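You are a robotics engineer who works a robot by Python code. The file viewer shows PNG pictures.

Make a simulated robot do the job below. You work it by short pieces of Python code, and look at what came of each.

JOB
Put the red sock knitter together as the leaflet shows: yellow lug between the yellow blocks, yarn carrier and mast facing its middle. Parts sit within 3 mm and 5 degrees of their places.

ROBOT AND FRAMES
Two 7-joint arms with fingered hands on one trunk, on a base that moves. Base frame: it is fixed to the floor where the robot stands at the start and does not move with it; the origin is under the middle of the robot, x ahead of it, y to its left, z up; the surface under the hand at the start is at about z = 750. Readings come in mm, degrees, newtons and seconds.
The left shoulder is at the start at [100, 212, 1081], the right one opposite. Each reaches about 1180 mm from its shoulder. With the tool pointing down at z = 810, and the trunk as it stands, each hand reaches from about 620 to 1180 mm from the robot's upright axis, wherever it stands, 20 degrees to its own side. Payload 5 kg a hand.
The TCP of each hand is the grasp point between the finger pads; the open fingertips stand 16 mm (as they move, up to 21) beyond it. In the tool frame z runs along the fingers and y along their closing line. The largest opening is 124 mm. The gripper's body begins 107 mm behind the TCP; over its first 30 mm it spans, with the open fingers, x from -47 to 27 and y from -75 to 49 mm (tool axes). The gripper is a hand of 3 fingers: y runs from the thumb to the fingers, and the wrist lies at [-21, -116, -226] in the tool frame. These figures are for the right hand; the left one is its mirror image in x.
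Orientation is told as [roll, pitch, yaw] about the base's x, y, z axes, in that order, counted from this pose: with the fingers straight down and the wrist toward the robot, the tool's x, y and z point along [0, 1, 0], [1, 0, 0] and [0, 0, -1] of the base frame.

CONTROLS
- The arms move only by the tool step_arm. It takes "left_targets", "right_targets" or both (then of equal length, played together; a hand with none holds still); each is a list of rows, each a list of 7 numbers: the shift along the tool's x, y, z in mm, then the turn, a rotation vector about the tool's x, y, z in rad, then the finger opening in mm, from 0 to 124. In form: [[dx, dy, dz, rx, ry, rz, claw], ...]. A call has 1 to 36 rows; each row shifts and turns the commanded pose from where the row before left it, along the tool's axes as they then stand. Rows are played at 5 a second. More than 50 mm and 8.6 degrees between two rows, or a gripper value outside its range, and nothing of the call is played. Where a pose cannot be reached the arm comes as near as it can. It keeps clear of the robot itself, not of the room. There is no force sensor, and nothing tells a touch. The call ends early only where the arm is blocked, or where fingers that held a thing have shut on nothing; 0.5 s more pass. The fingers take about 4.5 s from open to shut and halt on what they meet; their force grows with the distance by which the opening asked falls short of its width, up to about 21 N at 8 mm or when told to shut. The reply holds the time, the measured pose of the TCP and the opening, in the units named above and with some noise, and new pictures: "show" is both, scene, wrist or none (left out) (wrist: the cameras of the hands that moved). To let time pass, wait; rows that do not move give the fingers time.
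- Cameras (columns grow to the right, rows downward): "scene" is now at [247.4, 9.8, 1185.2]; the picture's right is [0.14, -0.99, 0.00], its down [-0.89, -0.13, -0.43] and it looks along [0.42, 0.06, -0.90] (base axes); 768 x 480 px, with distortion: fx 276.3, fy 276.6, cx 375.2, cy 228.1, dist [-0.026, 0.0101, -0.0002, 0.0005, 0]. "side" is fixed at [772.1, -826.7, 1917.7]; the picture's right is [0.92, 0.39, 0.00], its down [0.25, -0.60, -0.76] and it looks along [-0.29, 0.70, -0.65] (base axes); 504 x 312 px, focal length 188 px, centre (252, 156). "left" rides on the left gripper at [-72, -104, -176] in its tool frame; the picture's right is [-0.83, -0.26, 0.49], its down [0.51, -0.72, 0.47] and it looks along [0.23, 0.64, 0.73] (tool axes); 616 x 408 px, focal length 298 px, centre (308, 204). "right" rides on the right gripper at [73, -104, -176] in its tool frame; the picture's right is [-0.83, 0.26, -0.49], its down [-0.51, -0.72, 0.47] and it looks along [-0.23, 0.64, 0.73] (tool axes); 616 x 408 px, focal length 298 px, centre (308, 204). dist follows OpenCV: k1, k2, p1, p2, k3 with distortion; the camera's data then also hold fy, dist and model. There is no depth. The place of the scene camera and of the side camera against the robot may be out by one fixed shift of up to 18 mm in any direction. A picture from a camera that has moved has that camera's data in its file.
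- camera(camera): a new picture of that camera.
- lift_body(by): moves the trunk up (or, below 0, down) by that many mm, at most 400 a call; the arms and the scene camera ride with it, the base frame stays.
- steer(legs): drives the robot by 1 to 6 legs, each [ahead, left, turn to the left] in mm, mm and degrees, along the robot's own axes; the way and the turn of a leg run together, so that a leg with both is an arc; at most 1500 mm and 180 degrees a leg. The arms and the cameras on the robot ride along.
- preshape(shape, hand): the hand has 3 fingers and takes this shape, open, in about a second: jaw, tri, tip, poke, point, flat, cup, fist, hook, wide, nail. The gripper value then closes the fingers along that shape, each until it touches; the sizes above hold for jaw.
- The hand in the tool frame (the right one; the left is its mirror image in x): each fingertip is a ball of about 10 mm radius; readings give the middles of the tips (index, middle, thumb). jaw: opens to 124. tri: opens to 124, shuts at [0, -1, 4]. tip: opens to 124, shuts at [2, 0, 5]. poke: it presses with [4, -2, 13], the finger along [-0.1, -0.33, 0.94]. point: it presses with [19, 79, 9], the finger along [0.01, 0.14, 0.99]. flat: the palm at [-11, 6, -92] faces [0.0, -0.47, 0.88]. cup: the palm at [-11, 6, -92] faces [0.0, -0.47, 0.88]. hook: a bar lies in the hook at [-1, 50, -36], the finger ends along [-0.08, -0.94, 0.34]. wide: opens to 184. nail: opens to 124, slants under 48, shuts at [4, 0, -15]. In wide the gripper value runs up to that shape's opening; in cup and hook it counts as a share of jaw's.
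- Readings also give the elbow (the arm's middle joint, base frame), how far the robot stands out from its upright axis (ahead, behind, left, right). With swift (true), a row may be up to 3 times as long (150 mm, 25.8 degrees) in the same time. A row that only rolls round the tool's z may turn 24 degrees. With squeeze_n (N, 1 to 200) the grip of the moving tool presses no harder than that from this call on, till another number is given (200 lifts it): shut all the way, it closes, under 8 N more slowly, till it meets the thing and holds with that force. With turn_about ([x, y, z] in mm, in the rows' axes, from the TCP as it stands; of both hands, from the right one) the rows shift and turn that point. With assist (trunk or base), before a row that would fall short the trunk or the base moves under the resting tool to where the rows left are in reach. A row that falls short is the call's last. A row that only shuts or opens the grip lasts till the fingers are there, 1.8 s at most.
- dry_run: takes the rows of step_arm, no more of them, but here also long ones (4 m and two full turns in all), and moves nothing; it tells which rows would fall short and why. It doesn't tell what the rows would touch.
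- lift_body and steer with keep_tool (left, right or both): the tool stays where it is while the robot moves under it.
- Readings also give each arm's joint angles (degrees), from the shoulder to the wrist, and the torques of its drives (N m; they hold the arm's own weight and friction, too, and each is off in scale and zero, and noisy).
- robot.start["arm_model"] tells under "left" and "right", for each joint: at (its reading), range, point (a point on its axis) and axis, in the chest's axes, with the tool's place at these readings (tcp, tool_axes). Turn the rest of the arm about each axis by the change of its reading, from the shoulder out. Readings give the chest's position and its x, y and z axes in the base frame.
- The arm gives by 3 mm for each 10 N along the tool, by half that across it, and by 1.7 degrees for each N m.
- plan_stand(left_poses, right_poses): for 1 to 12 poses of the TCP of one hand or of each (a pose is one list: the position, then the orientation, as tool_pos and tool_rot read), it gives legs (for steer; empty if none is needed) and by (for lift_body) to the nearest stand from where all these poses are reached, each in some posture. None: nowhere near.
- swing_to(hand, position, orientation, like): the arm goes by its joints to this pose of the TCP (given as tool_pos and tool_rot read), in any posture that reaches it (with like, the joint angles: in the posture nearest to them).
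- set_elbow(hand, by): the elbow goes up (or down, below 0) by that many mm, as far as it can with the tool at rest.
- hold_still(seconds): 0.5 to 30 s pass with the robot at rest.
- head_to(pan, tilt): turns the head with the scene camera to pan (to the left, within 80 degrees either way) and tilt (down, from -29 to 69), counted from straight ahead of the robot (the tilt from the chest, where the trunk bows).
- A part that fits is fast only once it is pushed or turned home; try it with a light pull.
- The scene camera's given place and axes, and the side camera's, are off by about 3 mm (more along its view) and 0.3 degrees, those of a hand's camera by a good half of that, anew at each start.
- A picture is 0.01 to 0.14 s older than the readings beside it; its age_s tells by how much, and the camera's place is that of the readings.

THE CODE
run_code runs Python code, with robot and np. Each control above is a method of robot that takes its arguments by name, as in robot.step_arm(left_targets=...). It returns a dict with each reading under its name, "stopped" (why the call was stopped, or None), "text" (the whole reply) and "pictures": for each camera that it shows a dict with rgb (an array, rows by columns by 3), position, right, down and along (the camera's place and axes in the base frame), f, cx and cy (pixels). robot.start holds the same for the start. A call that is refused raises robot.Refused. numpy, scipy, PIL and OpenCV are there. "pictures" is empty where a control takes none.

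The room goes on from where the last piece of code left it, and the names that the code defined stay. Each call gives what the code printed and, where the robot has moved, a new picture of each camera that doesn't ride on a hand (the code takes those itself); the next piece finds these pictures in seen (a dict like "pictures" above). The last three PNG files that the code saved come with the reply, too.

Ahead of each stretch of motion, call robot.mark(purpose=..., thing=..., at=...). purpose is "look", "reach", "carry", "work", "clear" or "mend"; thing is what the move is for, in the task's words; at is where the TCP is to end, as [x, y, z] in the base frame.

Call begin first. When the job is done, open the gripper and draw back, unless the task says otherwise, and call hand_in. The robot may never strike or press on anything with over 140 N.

Request:
begin()

```text
The code runs in /workdir/runs/start0.
t: 0.0
left_tool_pos: [668.7, 538.9, 1110.6]
left_tool_rot: [0.0, -0.1, 0.0]
left_width: 123.7
left_shape: jaw
left_fingertips: [[-9.3, 70.5, 4.1], [15.8, 70.6, 5.7], [0.5, -72.3, 2.3]]
left_joint angles: [90.6, 63.4, -4.6, 103.6, 67.5, -108.7, 15.0]
left_joint torques: [26.13, 17.58, 11.92, 4.46, -0.22, 1.61, 0.22]
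left_elbow: [298.8, 635.8, 985.8]
right_tool_pos: [692.0, -55.1, 1053.5]
right_tool_rot: [0.0, -0.1, 0.0]
right_width: 123.6
right_shape: jaw
right_fingertips: [[8.6, 70.6, 3.6], [-15.6, 71.5, 5.0], [-0.4, -71.5, 1.9]]
right_joint angles: [115.7, 31.0, -50.1, 118.5, 57.2, -115.2, 65.5]
right_joint torques: [24.73, -10.77, 12.16, -3.1, -0.88, 0.47, 0.31]
right_elbow: [519.5, -436.2, 1024.5]
trunk travel left (down, up): [-270.0, 293.0]
robot x, y, heading: [-2.3, -0.3, -0.4]
stands out: [787.0, 298.0, 726.0, 526.0]
chest position: [83.9, -1.2, 1093.2]
chest axes: [[0.8049, 0.0, -0.5934], [0.0, 1.0, 0.0], [0.5934, 0.0, 0.8049]]
head pan, tilt: [8.1, 64.6]
at 0 s; pictures: scene, side
```

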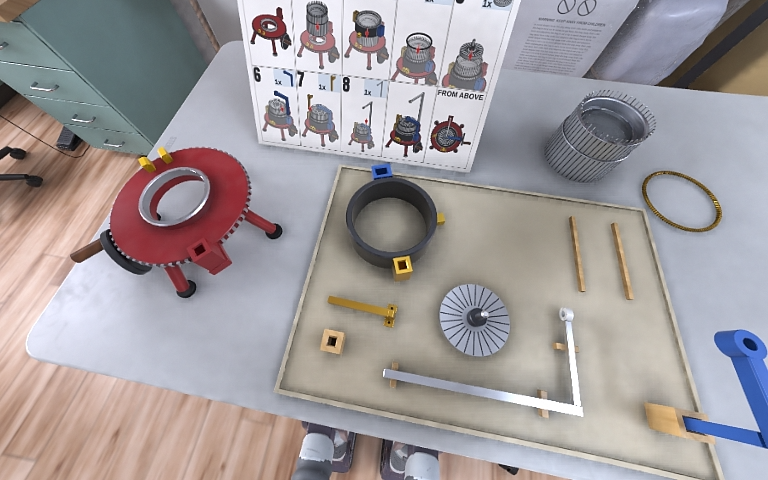

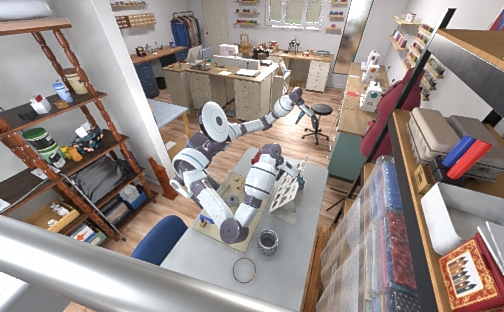

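```python
import json
from PIL import Image
print({k:(v if k not in('pictures',) else list(v.keys())) for k,v in robot.start.items() if k!='text'})
def sv(p,name,s=1,box=None):
    im=Image.fromarray(p['rgb'] if isinstance(p,dict) else p)
    if box: im=im.crop(box)
    if s!=1: im=im.resize((int(im.width*s),int(im.height*s)),Image.LANCZOS)
    im.save(name)
P0={}
for c in ['scene','left','right']:
    r=robot.camera(camera=c)
    p=r['pictures'][c]; P0[c]=p
    print(c,{k:v for k,v in p.items() if k!='rgb'})
sv(P0['scene'],'s0.png',2); sv(P0['left'],'l0.png',2); sv(P0['right'],'r0.png',2)
```

```text
{'stopped': None, 't': 0.0, 'left_tool_pos': [668.7, 538.9, 1110.6], 'left_tool_rot': [0.0, -0.1, 0.0], 'left_width': 123.7, 'left_shape': 'jaw', 'left_fingertips': [[-9.3, 70.5, 4.1], [15.8, 70.6, 5.7], [0.5, -72.3, 2.3]], 'left_joint angles': [90.6, 63.4, -4.6, 103.6, 67.5, -108.7, 15.0], 'left_joint torques': [26.13, 17.58, 11.92, 4.46, -0.22, 1.61, 0.22], 'left_elbow': [298.8, 635.8, 985.8], 'right_tool_pos': [692.0, -55.1, 1053.5], 'right_tool_rot': [0.0, -0.1, 0.0], 'right_width': 123.6, 'right_shape': 'jaw', 'right_fingertips': [[8.6, 70.6, 3.6], [-15.6, 71.5, 5.0], [-0.4, -71.5, 1.9]], 'right_joint angles': [115.7, 31.0, -50.1, 118.5, 57.2, -115.2, 65.5], 'right_joint torques': [24.73, -10.77, 12.16, -3.1, -0.88, 0.47, 0.31], 'right_elbow': [519.5, -436.2, 1024.5], 'trunk travel left (down, up)': [-270.0, 293.0], 'robot x, y, heading': [-2.3, -0.3, -0.4], 'stands out': [787.0, 298.0, 726.0, 526.0], 'chest position': [83.9, -1.2, 1093.2], 'chest axes': [[0.8049, 0.0, -0.5934], [0.0, 1.0, 0.0], [0.5934, 0.0, 0.8049]], 'head pan, tilt': [8.1, 64.6], 'pictures': ['scene', 'right', 'left', 'side'], 'arm_model': {'left': {'at': [90.56, 63.4, -4.61, 103.6, 67.5, -108.66,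 15.03], 'range': [[-66.0, 170.0], [-23.0, 147.0], [-147.0, 147.0], [2.0, 144.0], [-164.0, 164.0], [-115.0, 115.0], [-172.0, 172.0]], 'point': [[20.0, 127.9, 0.0], [20.0, 211.7, 0.0], [84.3, 340.1, 0.6], [236.4, 638.2, 37.9], [246.3, 634.4, 183.3], [232.8, 560.8, 474.1], [285.5, 560.8, 458.4]], 'axis': [[0.0, -1.0, 0.0], [-0.0097, 0.0, 1.0], [-0.4478, -0.8941, -0.0044], [0.892, -0.4463, -0.0717], [0.0448, 0.2452, -0.9684], [-0.0742, -0.9659, -0.248], [-0.9582, 0.0002, 0.286]], 'slides': [False, False, False, False, False, False, False], 'tcp': [459.8, 539.4, 361.3], 'tool_axes': [[0.0001, 1.0, -0.0004], [0.8051, 0.0002, 0.5932], [0.5932, -0.0004, -0.8051]]}, 'right': {'at': [115.71, 31.04, -50.11, 118.53, 57.22, -115.17, 65.54], 'range': [[-66.0, 170.0], [-23.0, 147.0], [-147.0, 147.0], [2.0, 144.0], [-164.0, 164.0], [-115.0, 115.0], [-172.0, 172.0]], 'point': [[20.0, -128.0, 0.0], [20.0, -211.7, 0.0], [130.8, -285.7, 53.3], [392.1, -434.8, 204.7], [375.4, -323.4, 297.3], [285.4, -76.0, 441.7], [338.1, -76.0, 425.9]], 'axis': [[0.0, -1.0, 0.0], [0.4338, 0.0, -0.901], [0.772, -0.5156, 0.3717], [-0.6308, -0.5495, 0.5479], [-0.3, 0.8239, 0.4809], [0.2602, -0.4143, 0.8722], [0.9582, -0.0004, -0.286]], 'slides': [False, False, False, False, False, False, False], 'tcp': [512.3, -54.7, 328.8], 'tool_axes': [[0.0004, 1.0, 0.0002], [0.8051, -0.0004, 0.5932], [0.5932, -0.0001, -0.8051]]}}}
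scene {'position': array([ 247.4,    9.8, 1185.2]), 'right': array([ 0.1417, -0.9899,  0.    ]), 'down': array([-0.8942, -0.128 , -0.4289]), 'along': array([ 0.4246,  0.0608, -0.9033]), 'f': 276.3, 'cx': 375.2, 'cy': 228.1, 'fy': 276.6, 'dist': array([-0.026 ,  0.0101, -0.0002,  0.0005,  0.    ]), 'model': 'radial', 'age_s': 0.089}
left {'position': array([ 562.5,  466.6, 1286.5]), 'right': array([-0.2625, -0.83  , -0.4922]), 'down': array([-0.7223,  0.5072, -0.47  ]), 'along': array([ 0.6399,  0.2322, -0.7326]), 'f': 298.1, 'cx': 308.0, 'cy': 204.0, 'age_s': 0.106}
right {'position': array([ 586.7,   17.9, 1229.8]), 'right': array([ 0.2619, -0.8302,  0.4921]), 'down': array([-0.7224, -0.5067, -0.4705]), 'along': array([ 0.64  , -0.2323, -0.7324]), 'f': 298.1, 'cx': 308.0, 'cy': 204.0, 'age_s': 0.094}
at 0 s; pictures: s0.png, l0.png, r0.png
```

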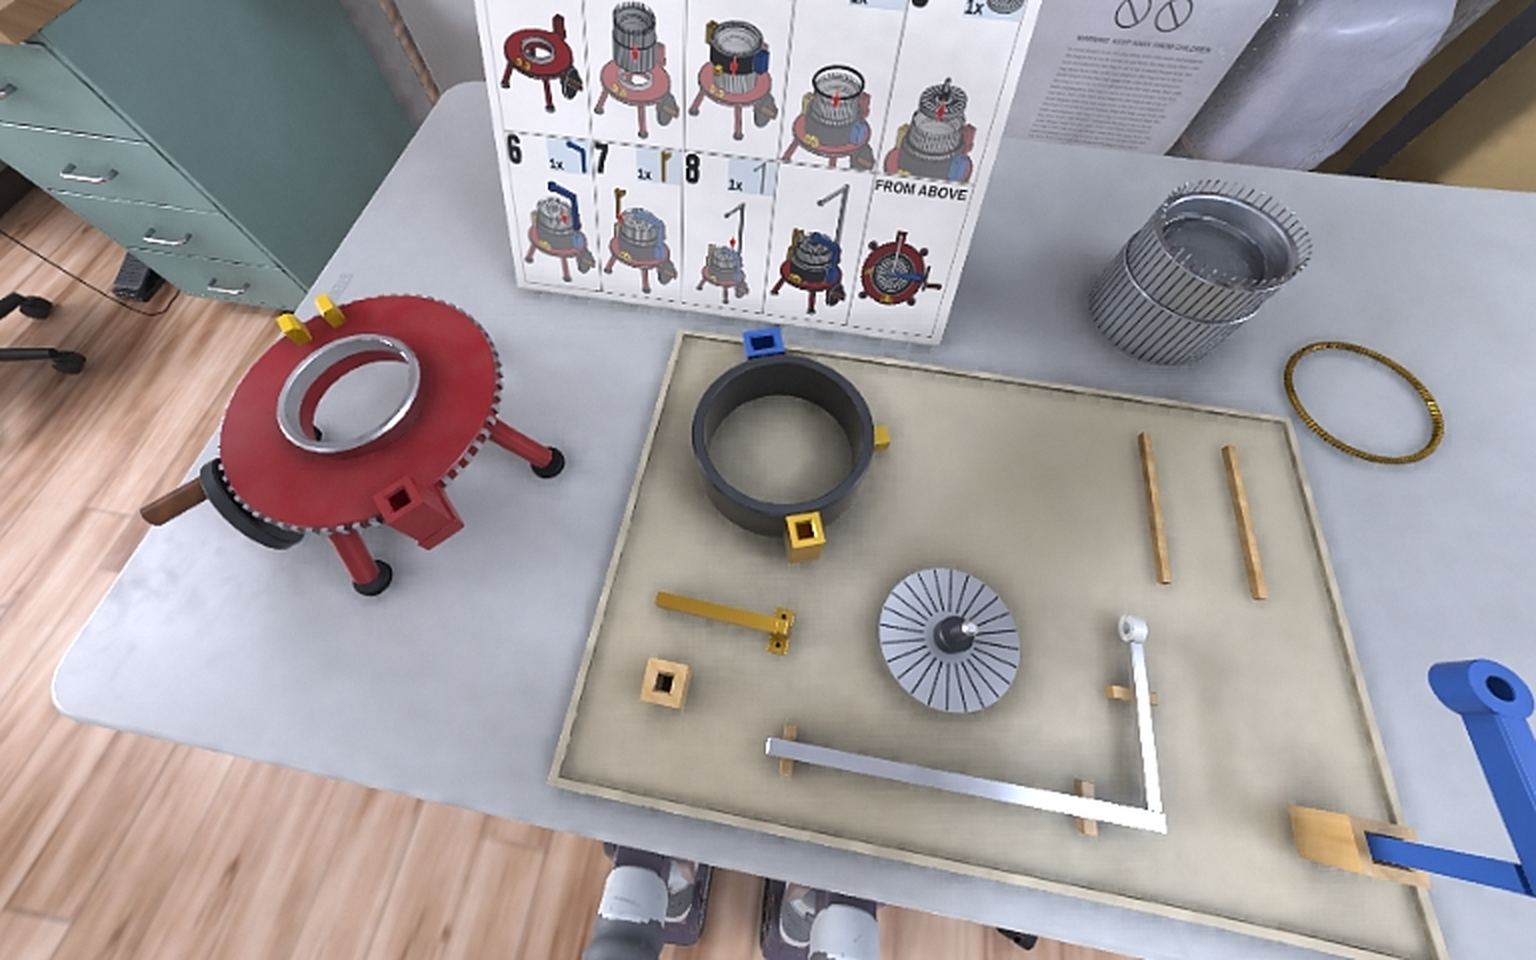

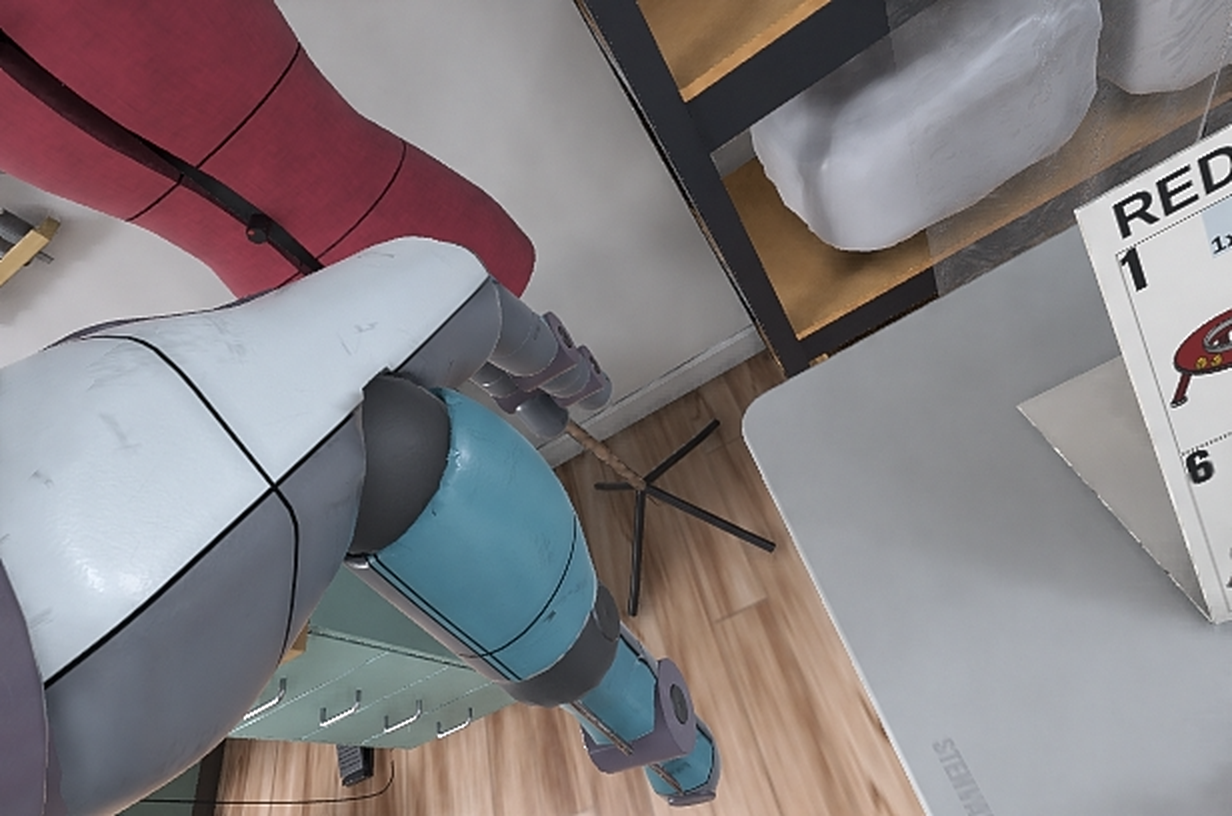

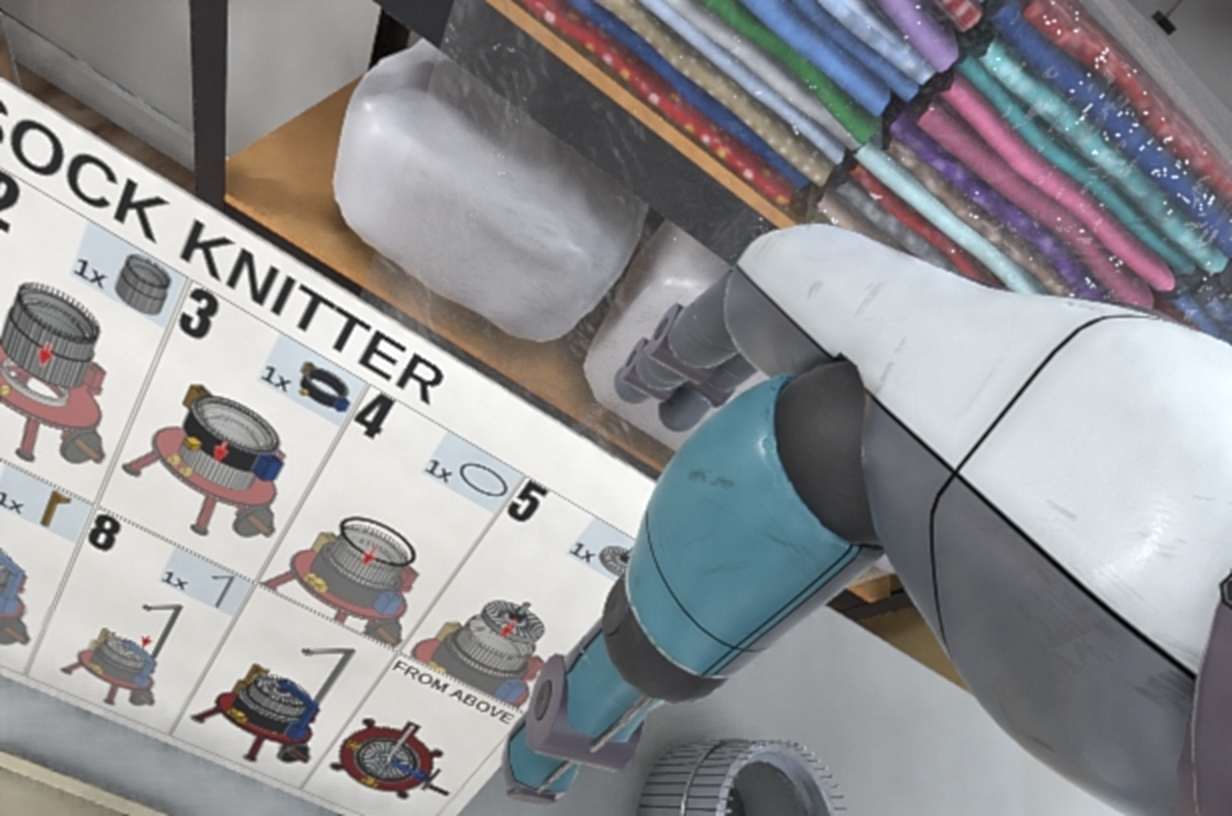

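```python
robot.mark(purpose="look",thing="leaflet",at=[692,-55,1053])
r=robot.head_to(pan=5,tilt=35)
print(r['text'])
P1=r['pictures']['scene']
sv(P1,'s1.png',2)
```

```text
t: 1.3
left_tool_pos: [668.7, 538.9, 1110.6]
left_tool_rot: [0.0, -0.1, 0.0]
left_width: 123.7
left_shape: jaw
left_fingertips: [[-9.3, 70.5, 4.1], [15.8, 70.6, 5.7], [0.5, -72.3, 2.3]]
left_joint angles: [90.6, 63.4, -4.6, 103.6, 67.5, -108.7, 15.0]
left_joint torques: [25.42, 16.38, 11.74, 2.95, -0.2, 1.49, 0.11]
left_elbow: [298.8, 635.8, 985.8]
right_tool_pos: [692.0, -55.1, 1053.5]
right_tool_rot: [0.0, -0.1, 0.0]
right_width: 123.6
right_shape: jaw
right_fingertips: [[8.6, 70.6, 3.6], [-15.6, 71.5, 5.0], [-0.4, -71.5, 1.9]]
right_joint angles: [115.7, 31.0, -50.1, 118.5, 57.2, -115.2, 65.5]
right_joint torques: [24.89, -10.47, 12.01, -3.54, -0.87, 0.43, 0.29]
right_elbow: [519.5, -436.2, 1024.5]
trunk travel left (down, up): [-270.0, 293.0]
robot x, y, heading: [-2.3, -0.3, -0.4]
stands out: [787.0, 298.0, 726.0, 526.0]
chest position: [83.9, -1.2, 1093.2]
chest axes: [[0.8049, 0.0, -0.5934], [0.0, 1.0, 0.0], [0.5934, 0.0, 0.8049]]
head pan, tilt: [5.1, 35.1]
at 1 s; pictures: scene, side, s1.png
```

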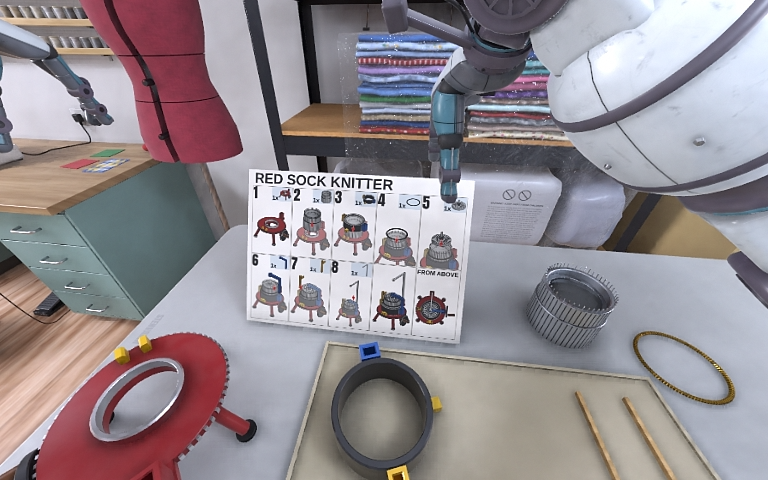

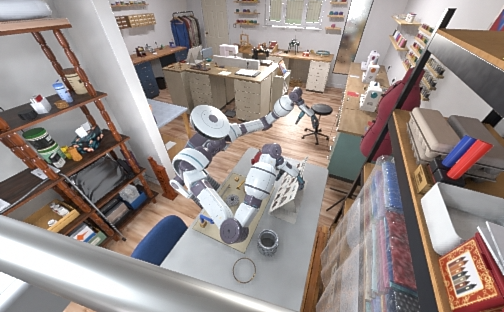

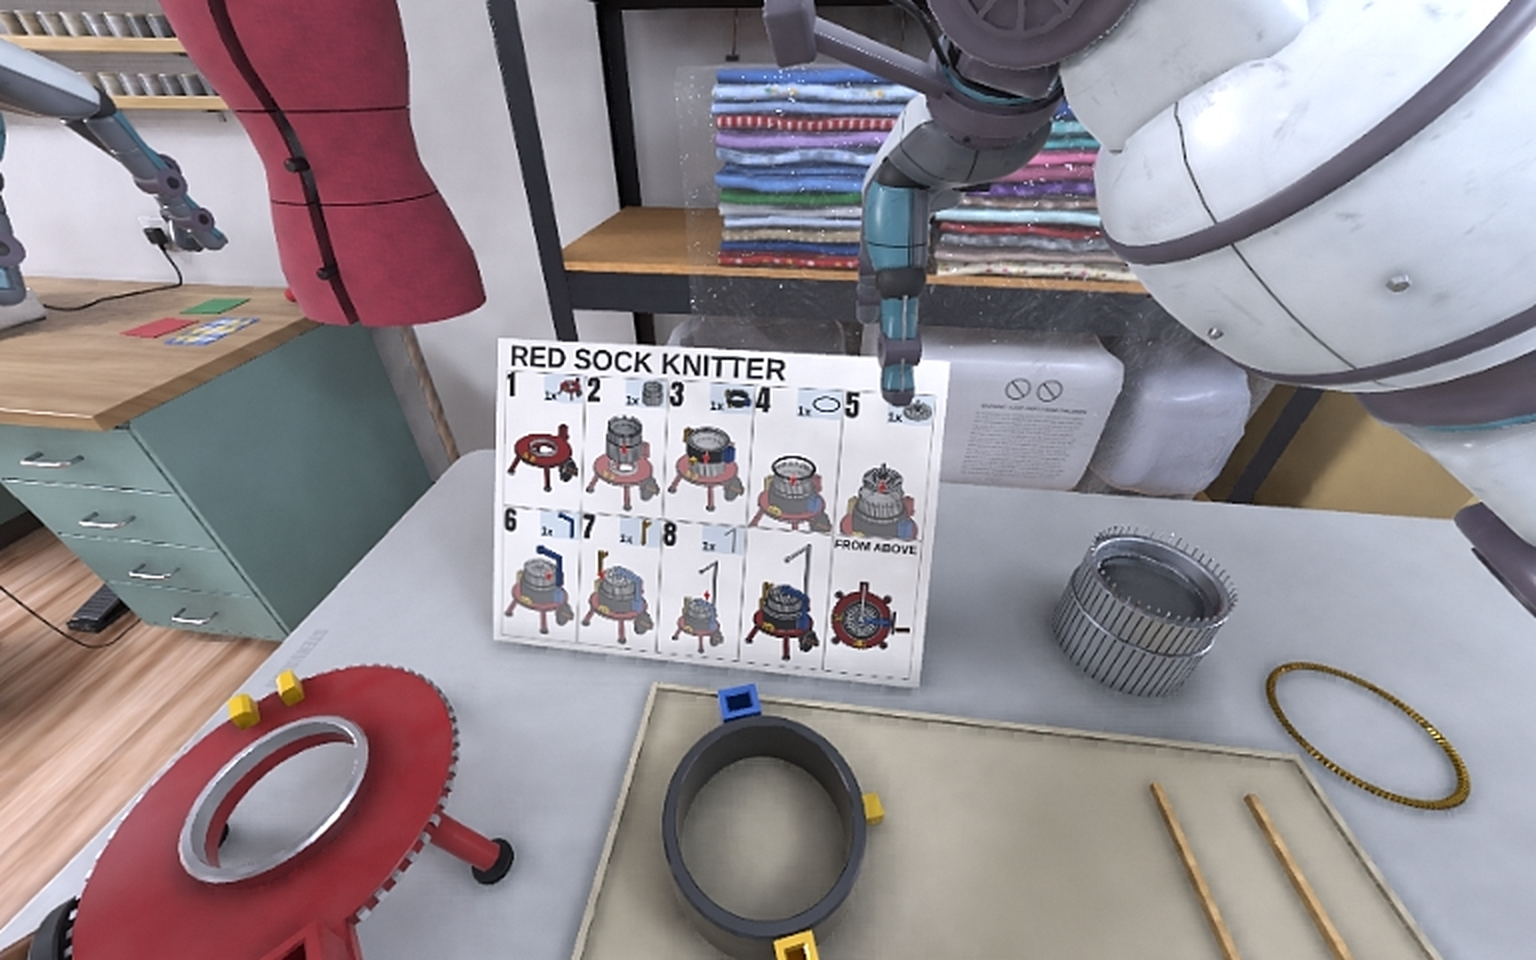

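```python
def cam(c,n=1):
    ps=[robot.camera(camera=c)['pictures'][c] for i in range(n)]
    p=dict(ps[-1]); p['rgb']=np.mean([q['rgb'].astype(float) for q in ps],0).round().astype(np.uint8)
    return p
P1=cam('scene',4)
print({k:v for k,v in P1.items() if k!='rgb'})
sv(P1,'a.png',6,(240,160,480,350))
R0=cam('right',4)
im=Image.fromarray(R0['rgb']).resize((616*4,408*4),Image.LANCZOS).rotate(28,center=(650,1000),resample=Image.BICUBIC).crop((0,350,1500,1632)); im.save('b.png')
sv(P0['scene'],'c.png',5,(230,0,530,180))
```

```text
{'position': array([ 281.5,    9.1, 1230.3]), 'right': array([ 0.0886, -0.9961,  0.    ]), 'down': array([-0.5735, -0.051 , -0.8176]), 'along': array([ 0.8144,  0.0724, -0.5757]), 'f': 276.3, 'cx': 375.2, 'cy': 228.1, 'fy': 276.6, 'dist': array([-0.026 ,  0.0101, -0.0002,  0.0005,  0.    ]), 'model': 'radial', 'age_s': 0.093}
at 1 s; pictures: a.png, b.png, c.png
```

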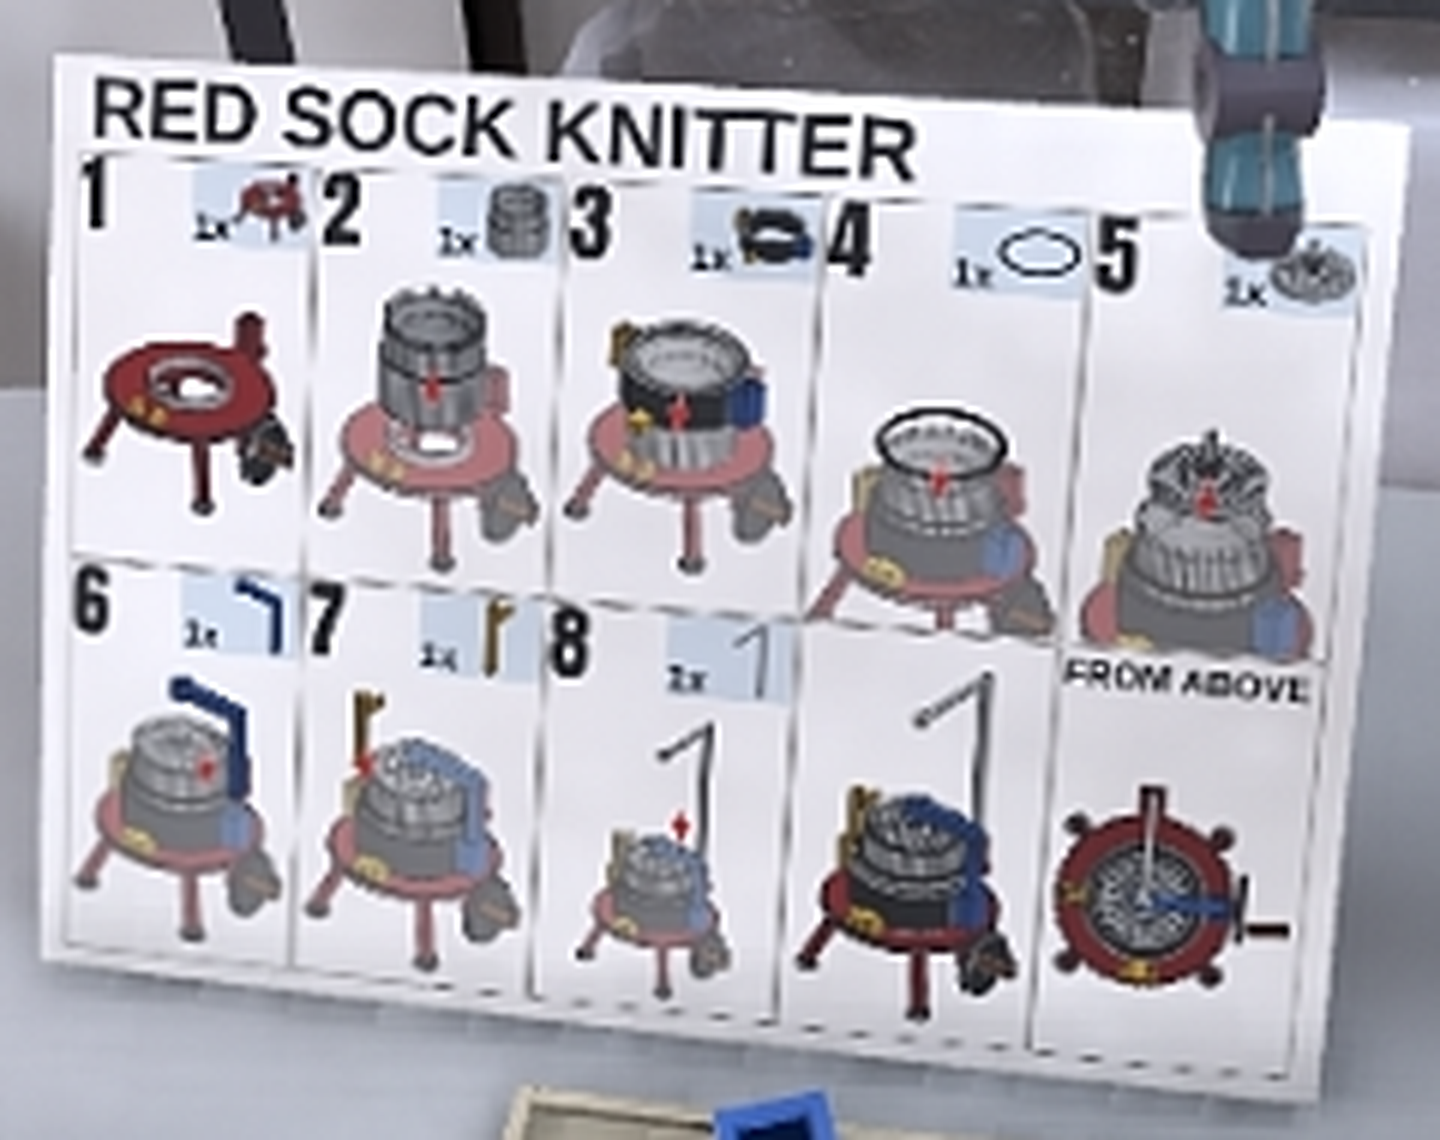

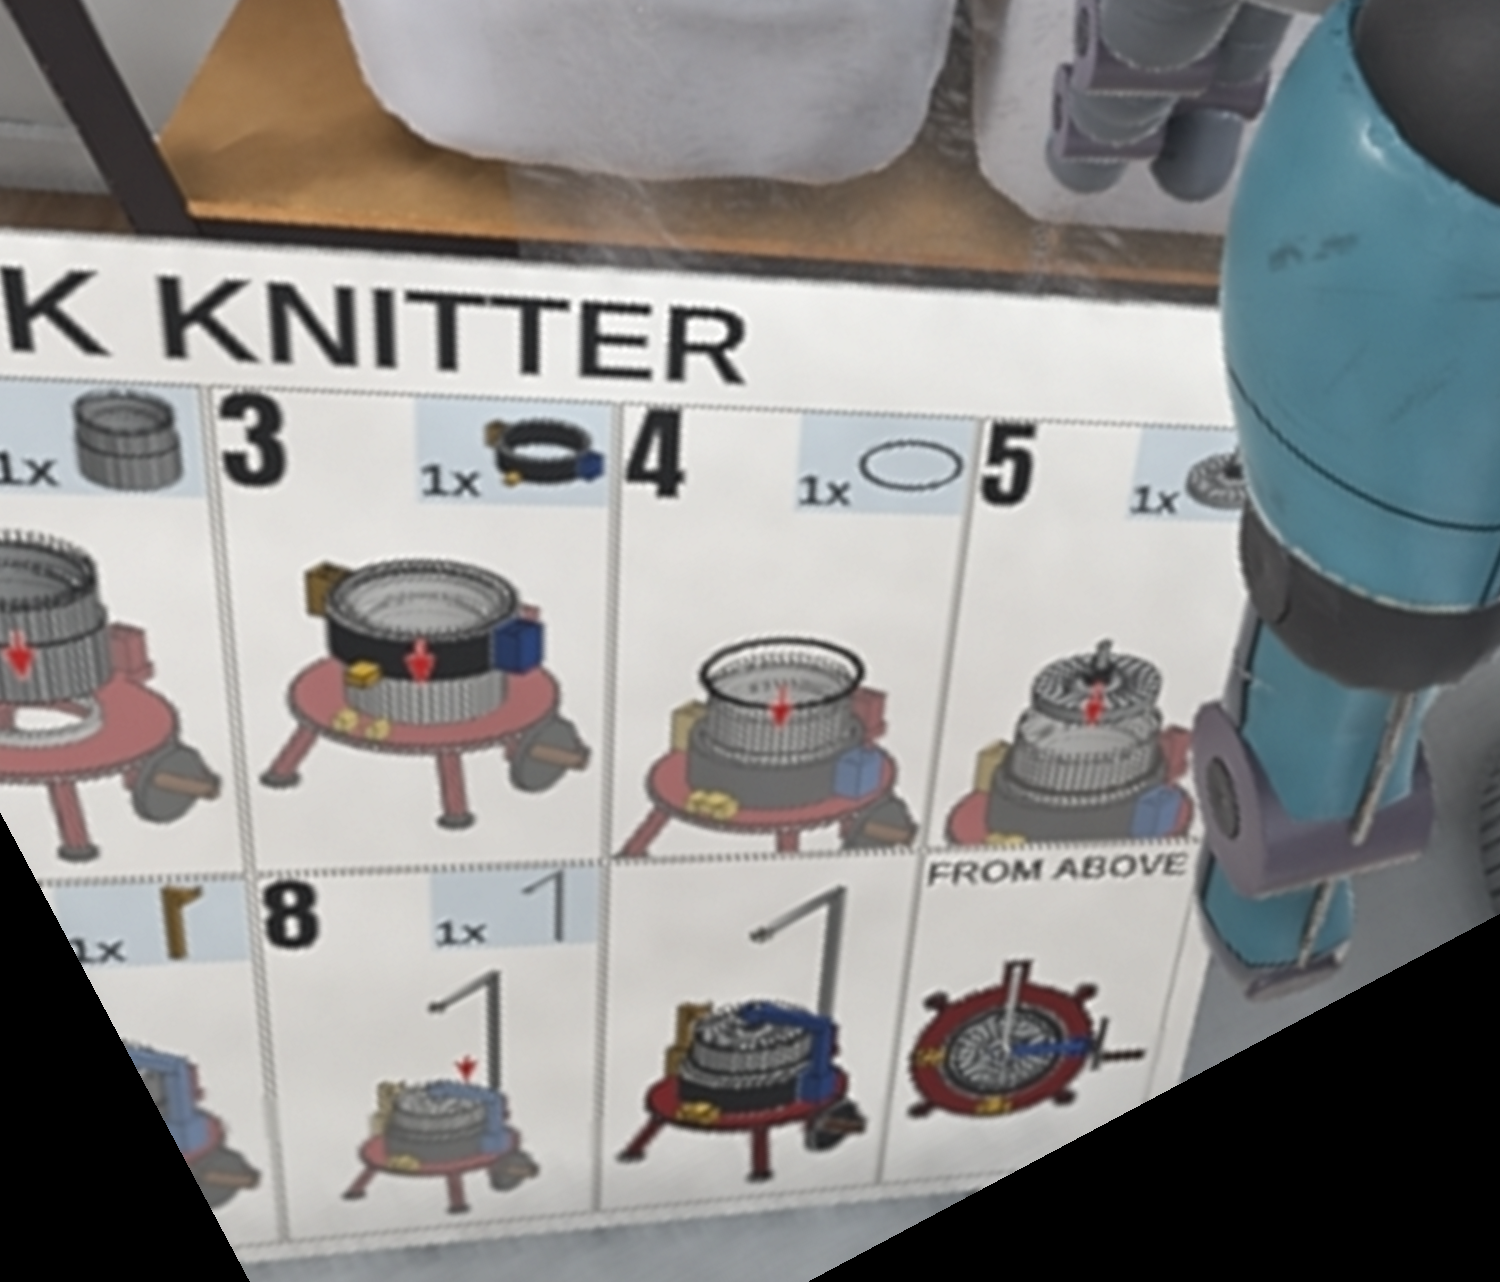

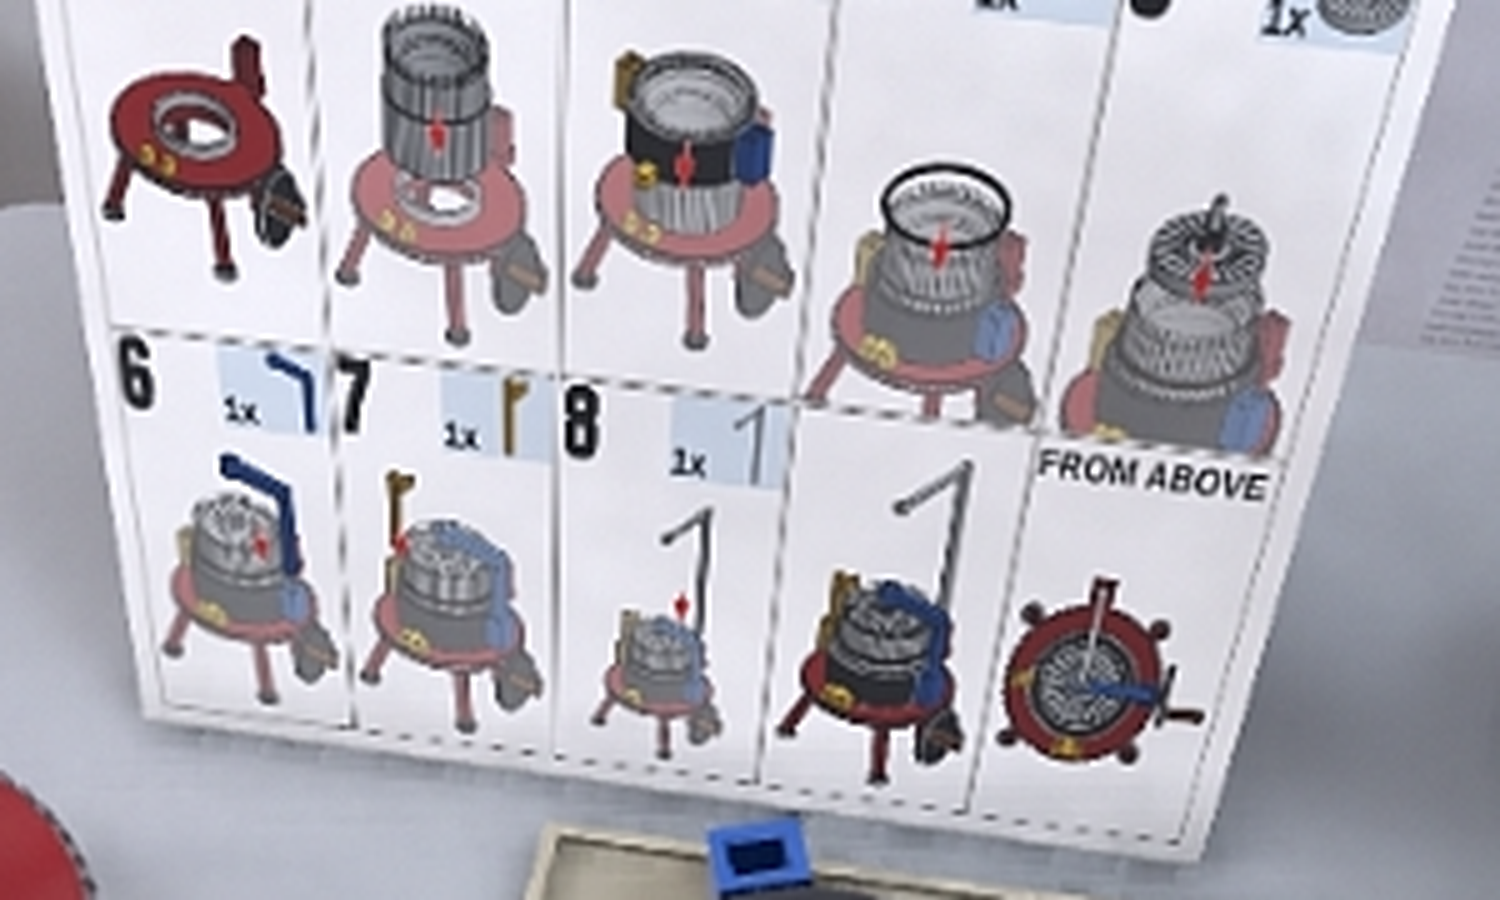

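```python
import cv2
from scipy.optimize import least_squares
from scipy.spatial.transform import Rotation as Rot
np.set_printoptions(precision=2,suppress=True,linewidth=160)
def Kd(p):
    K=np.array([[p['f'],0,p['cx']],[0,p.get('fy',p['f']),p['cy']],[0,0,1.]])
    return K,np.array(p.get('dist',np.zeros(5)),float)
def Rc(p):
    R=np.array([p['right'],p['down'],p['along']],float)
    u,s,vt=np.linalg.svd(R); return u@vt
def proj(p,X):
    X=np.atleast_2d(np.array(X,float)); K,d=Kd(p)
    c=(X-p['position'])@Rc(p).T
    x=c[:,0]/c[:,2]; y=c[:,1]/c[:,2]; r2=x*x+y*y
    k=1+d[0]*r2+d[1]*r2*r2
    xd=x*k+2*d[2]*x*y+d[3]*(r2+2*x*x); yd=y*k+d[2]*(r2+2*y*y)+2*d[3]*x*y
    return np.c_[K[0,0]*xd+K[0,2],K[1,1]*yd+K[1,2]]
def ray(p,uv):
    K,d=Kd(p); uv=np.array(uv,float).reshape(-1,1,2)
    n=cv2.undistortPointsIter(uv,K,d,None,None,(3,100,1e-9)).reshape(-1,2)
    v=np.c_[n,np.ones(len(n))]@Rc(p); return v/np.linalg.norm(v,axis=1)[:,None]
def onz(p,uv,z):
    v=ray(p,uv); t=(z-p['position'][2])/v[:,2]; return (p['position']+v*t[:,None]).squeeze()
def tri(obs):
    A=np.zeros((3,3));b=np.zeros(3)
    for p,uv in obs:
        v=ray(p,uv)[0]; M=np.eye(3)-np.outer(v,v); A+=M; b+=M@p['position']
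    X=np.linalg.solve(A,b)
    return X,[np.round(proj(p,X)[0]-uv,1).tolist() for p,uv in obs]
from PIL import ImageDraw
def zoom(p,box,s,name,lines=(),pts=(),grid=10):
    # pixel centre convention: pixel i has its centre at coordinate i
    im=Image.fromarray(p['rgb']).crop(box); im=im.resize((im.width*s,im.height*s),Image.BICUBIC)
    d=ImageDraw.Draw(im)
    T=lambda q:((q[0]-box[0]+.5)*s,(q[1]-box[1]+.5)*s)
    if grid:
        for u in range((box[0]//grid+1)*grid,box[2],grid):
            x=T((u,0))[0]; d.line([(x,0),(x,8)],fill=(255,255,0)); d.text((x-8,9),str(u),fill=(255,255,0))
        for v in range((box[1]//grid+1)*grid,box[3],grid):
            y=T((0,v))[1]; d.line([(0,y),(8,y)],fill=(255,255,0)); d.text((10,y-5),str(v),fill=(255,255,0))
            for u in range((box[0]//grid+1)*grid,box[2],grid):
                x=T((u,0))[0]; d.ellipse([x-1,y-1,x+1,y+1],fill=(0,255,255))
    for L in lines:
        d.line([T(q) for q in proj(p,L)],fill=(0,255,0),width=1)
    for X in pts:
        x,y=T(proj(p,X)[0]); d.line([(x-5,y),(x+5,y)],fill=(255,0,255)); d.line([(x,y-5),(x,y+5)],fill=(255,0,255))
    if name: im.save(name)
    return im
S0=P0['scene']
for n,a,b in [('blue sock',(381.5,171),(369.5,350.5)),('yel sock',(402,264.5),(397,474)),('foot',(274,231),(246,430)),('tray TL',(339.5,165),(326.5,341)),('trayTR',(645,209),(648,377)),('stick',(572,217),(578,393)),('yblock',(143,160),(120,352))]:
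    print(n,tri([(S0,a),(P1,b)]))
for n,a,z in [('tray TL',(339.5,165),760),('TR',(645,209),760),('BL',(275,391),760),('cyl',(580,150),750),('ring',(682,201),753),('shell',(392,212),795),('dial',(475,320),765),('carrier0',(329,299),760),('carrier1',(396,313),760),('holder',(332,341),780),('mast0',(384,373),770),('mast1',(582,411),770),('mast2',(566,314),770),('blueholder',(660,420),760),('base',(174,196),850),('table corner',(26,352),750),('edge',(600,470),750)]:
    print(n,onz(S0,a,z))
zoom(S0,(60,130,300,310),6,'a.png');zoom(S0,(310,150,530,370),6,'b.png');zoom(S0,(530,70,740,250),6,'c.png')
```

```text
blue sock (array([536.17,  40.79, 801.18]), [[-0.3, -0.0], [0.3, 0.0]])
yel sock (array([390.95, -11.76, 756.12]), [[-1.1, -0.3], [1.3, 0.4]])
foot (array([427.52, 221.18, 734.29]), [[-0.6, 0.0], [0.7, -0.1]])
tray TL (array([583.53, 130.64, 741.85]), [[-0.4, -0.0], [0.4, 0.0]])
trayTR (array([ 545.96, -421.42,  770.26]), [[-1.0, -0.3], [1.2, 0.4]])
stick (array([ 508.63, -289.64,  774.  ]), [[-0.2, -0.1], [0.3, 0.1]])
yblock (array([470.55, 406.53, 848.15]), [[0.2, -0.0], [-0.2, 0.0]])
tray TL [569.79 125.01 760.  ]
TR [ 552.89 -433.68  760.  ]
BL [188.72 137.4  760.  ]
cyl [ 685.57 -349.54  750.  ]
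ring [ 585.37 -513.61  753.  ]
shell [462.97  13.38 795.  ]
dial [ 318.56 -127.26  765.  ]
carrier0 [319.14  91.14 760.  ]
carrier1 [313.15 -12.08 760.  ]
holder [260.72  71.34 780.  ]
mast0 [231.77  -4.29 770.  ]
mast1 [ 223.51 -261.06  770.  ]
mast2 [ 344.42 -258.36  770.  ]
blueholder [ 227.16 -365.65  760.  ]
base [414.43 326.42 850.  ]
table corner [182.31 514.32 750.  ]
edge [ 161.59 -285.16  750.  ]
at 1 s; pictures: a.png, b.png, c.png
```

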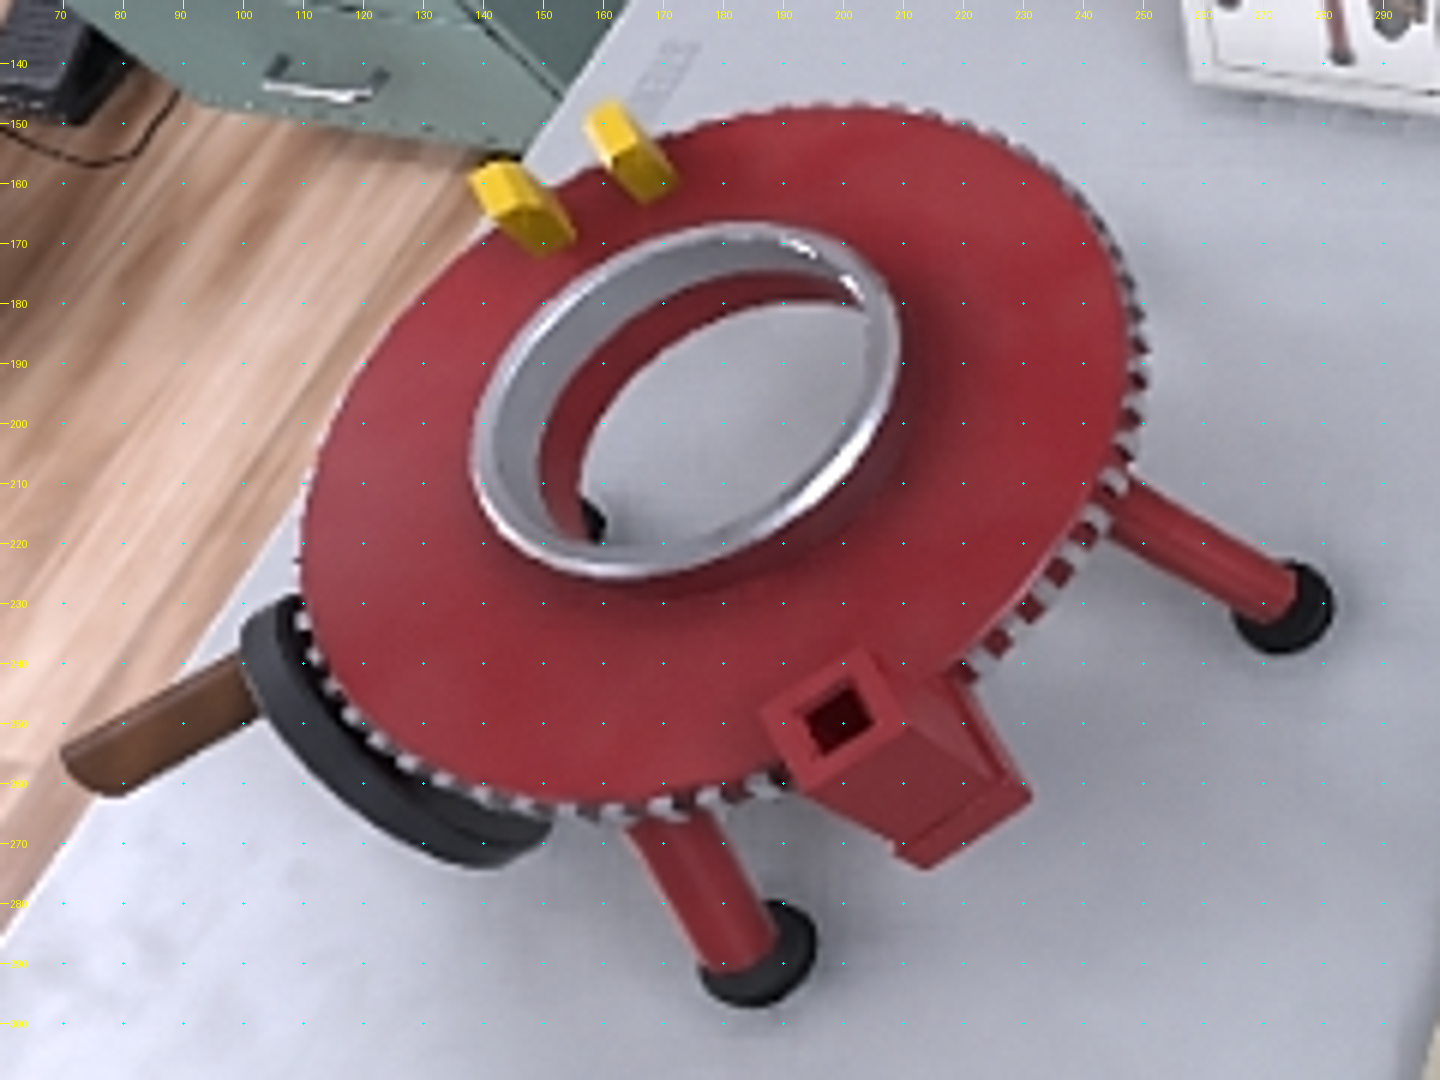

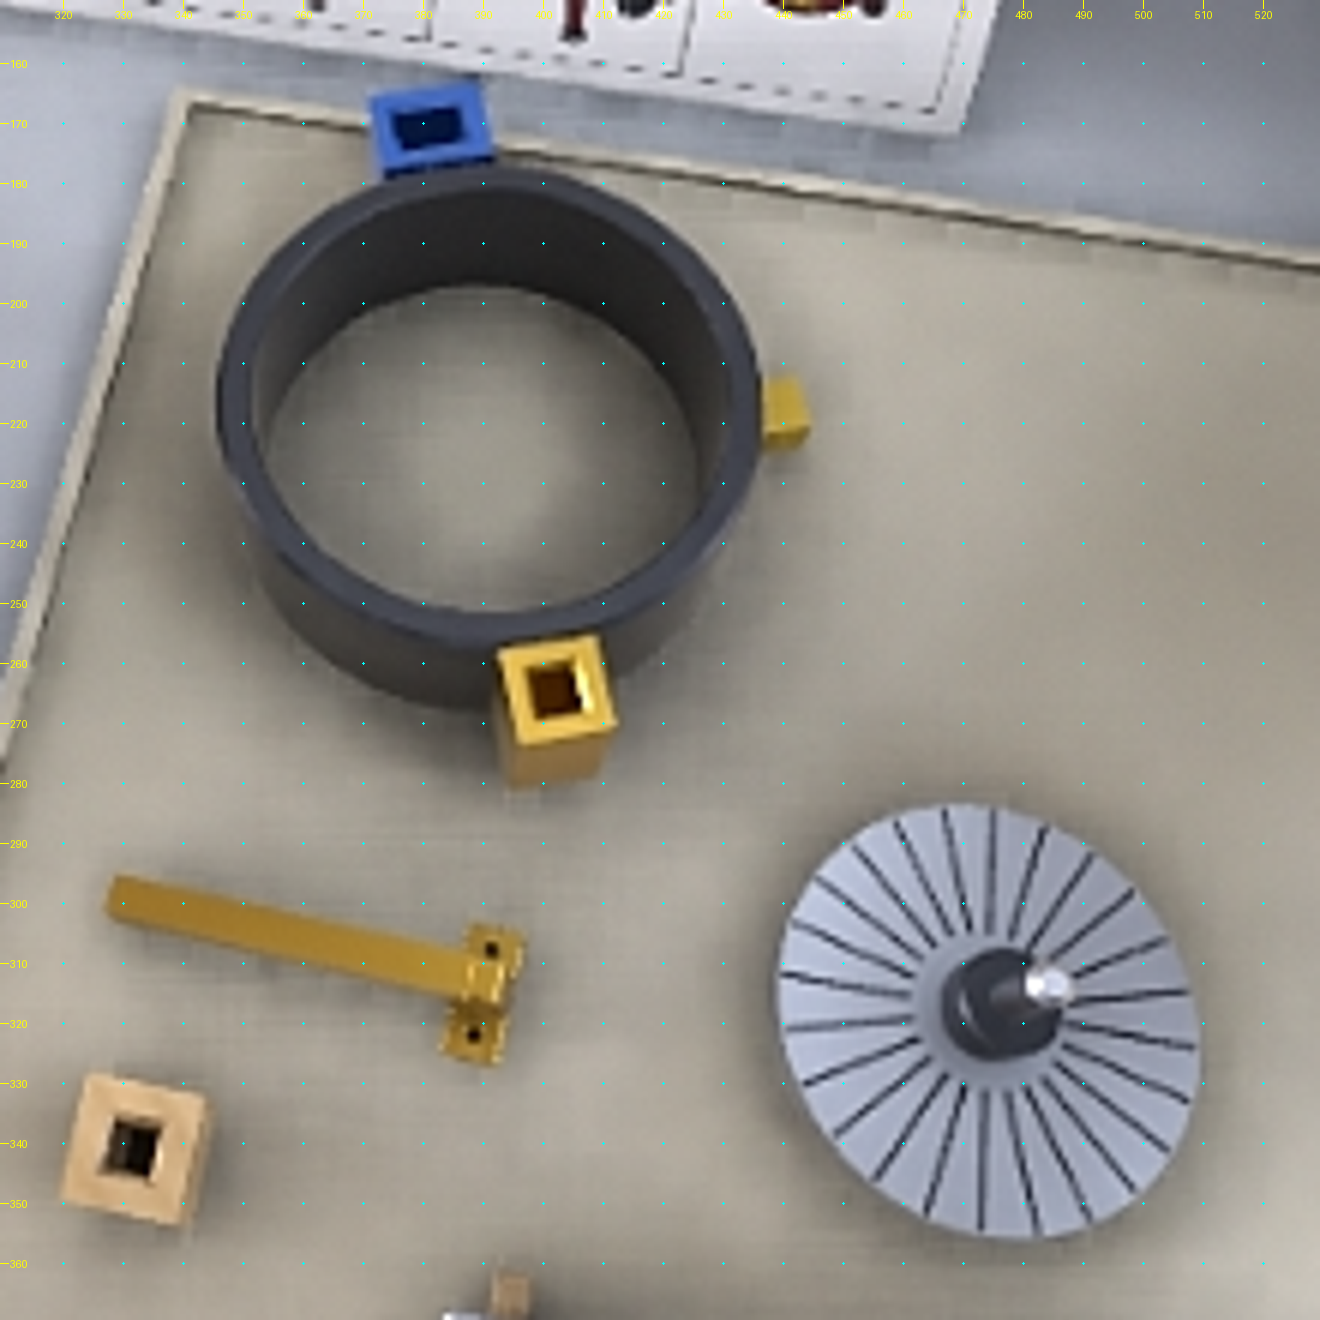

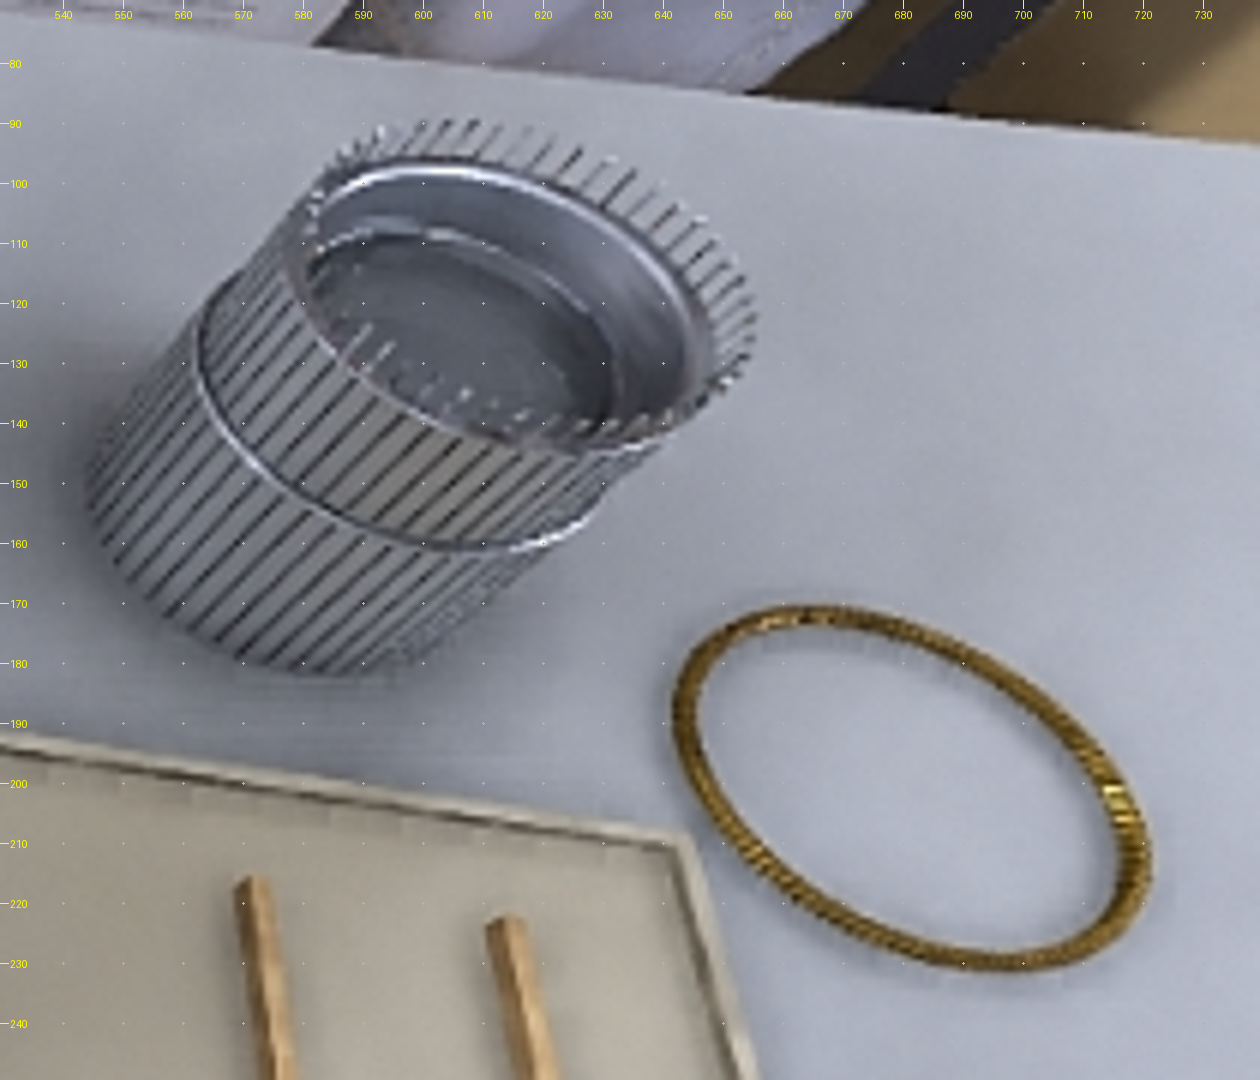

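```python
robot.mark(purpose="look",thing="sock knitter parts",at=[692,-55,1053])
robot.head_to(pan=-40,tilt=62); S2=cam('scene',4)
robot.head_to(pan=40,tilt=62); S3=cam('scene',4)
S1=P1
SD=cam('side',4); L0=cam('left',4)
for p in (S2,S3): print({k:v for k,v in p.items() if k!='rgb'})
sv(S2,'a.png',2); sv(S3,'b.png',2); sv(SD,'c.png',3)
```

```text
{'position': array([ 235. ,  -46.9, 1188.5]), 'right': array([-0.64, -0.77,  0.  ]), 'down': array([-0.68,  0.57, -0.47]), 'along': array([ 0.36, -0.3 , -0.88]), 'f': 276.3, 'cx': 375.2, 'cy': 228.1, 'fy': 276.6, 'dist': array([-0.03,  0.01, -0.  ,  0.  ,  0.  ]), 'model': 'radial', 'age_s': 0.11}
{'position': array([ 235. ,   47. , 1188.5]), 'right': array([ 0.64, -0.77,  0.  ]), 'down': array([-0.68, -0.57, -0.47]), 'along': array([ 0.36,  0.3 , -0.88]), 'f': 276.3, 'cx': 375.2, 'cy': 228.1, 'fy': 276.6, 'dist': array([-0.03,  0.01, -0.  ,  0.  ,  0.  ]), 'model': 'radial', 'age_s': 0.102}
at 5 s; pictures: scene, side, a.png, b.png, c.png
```

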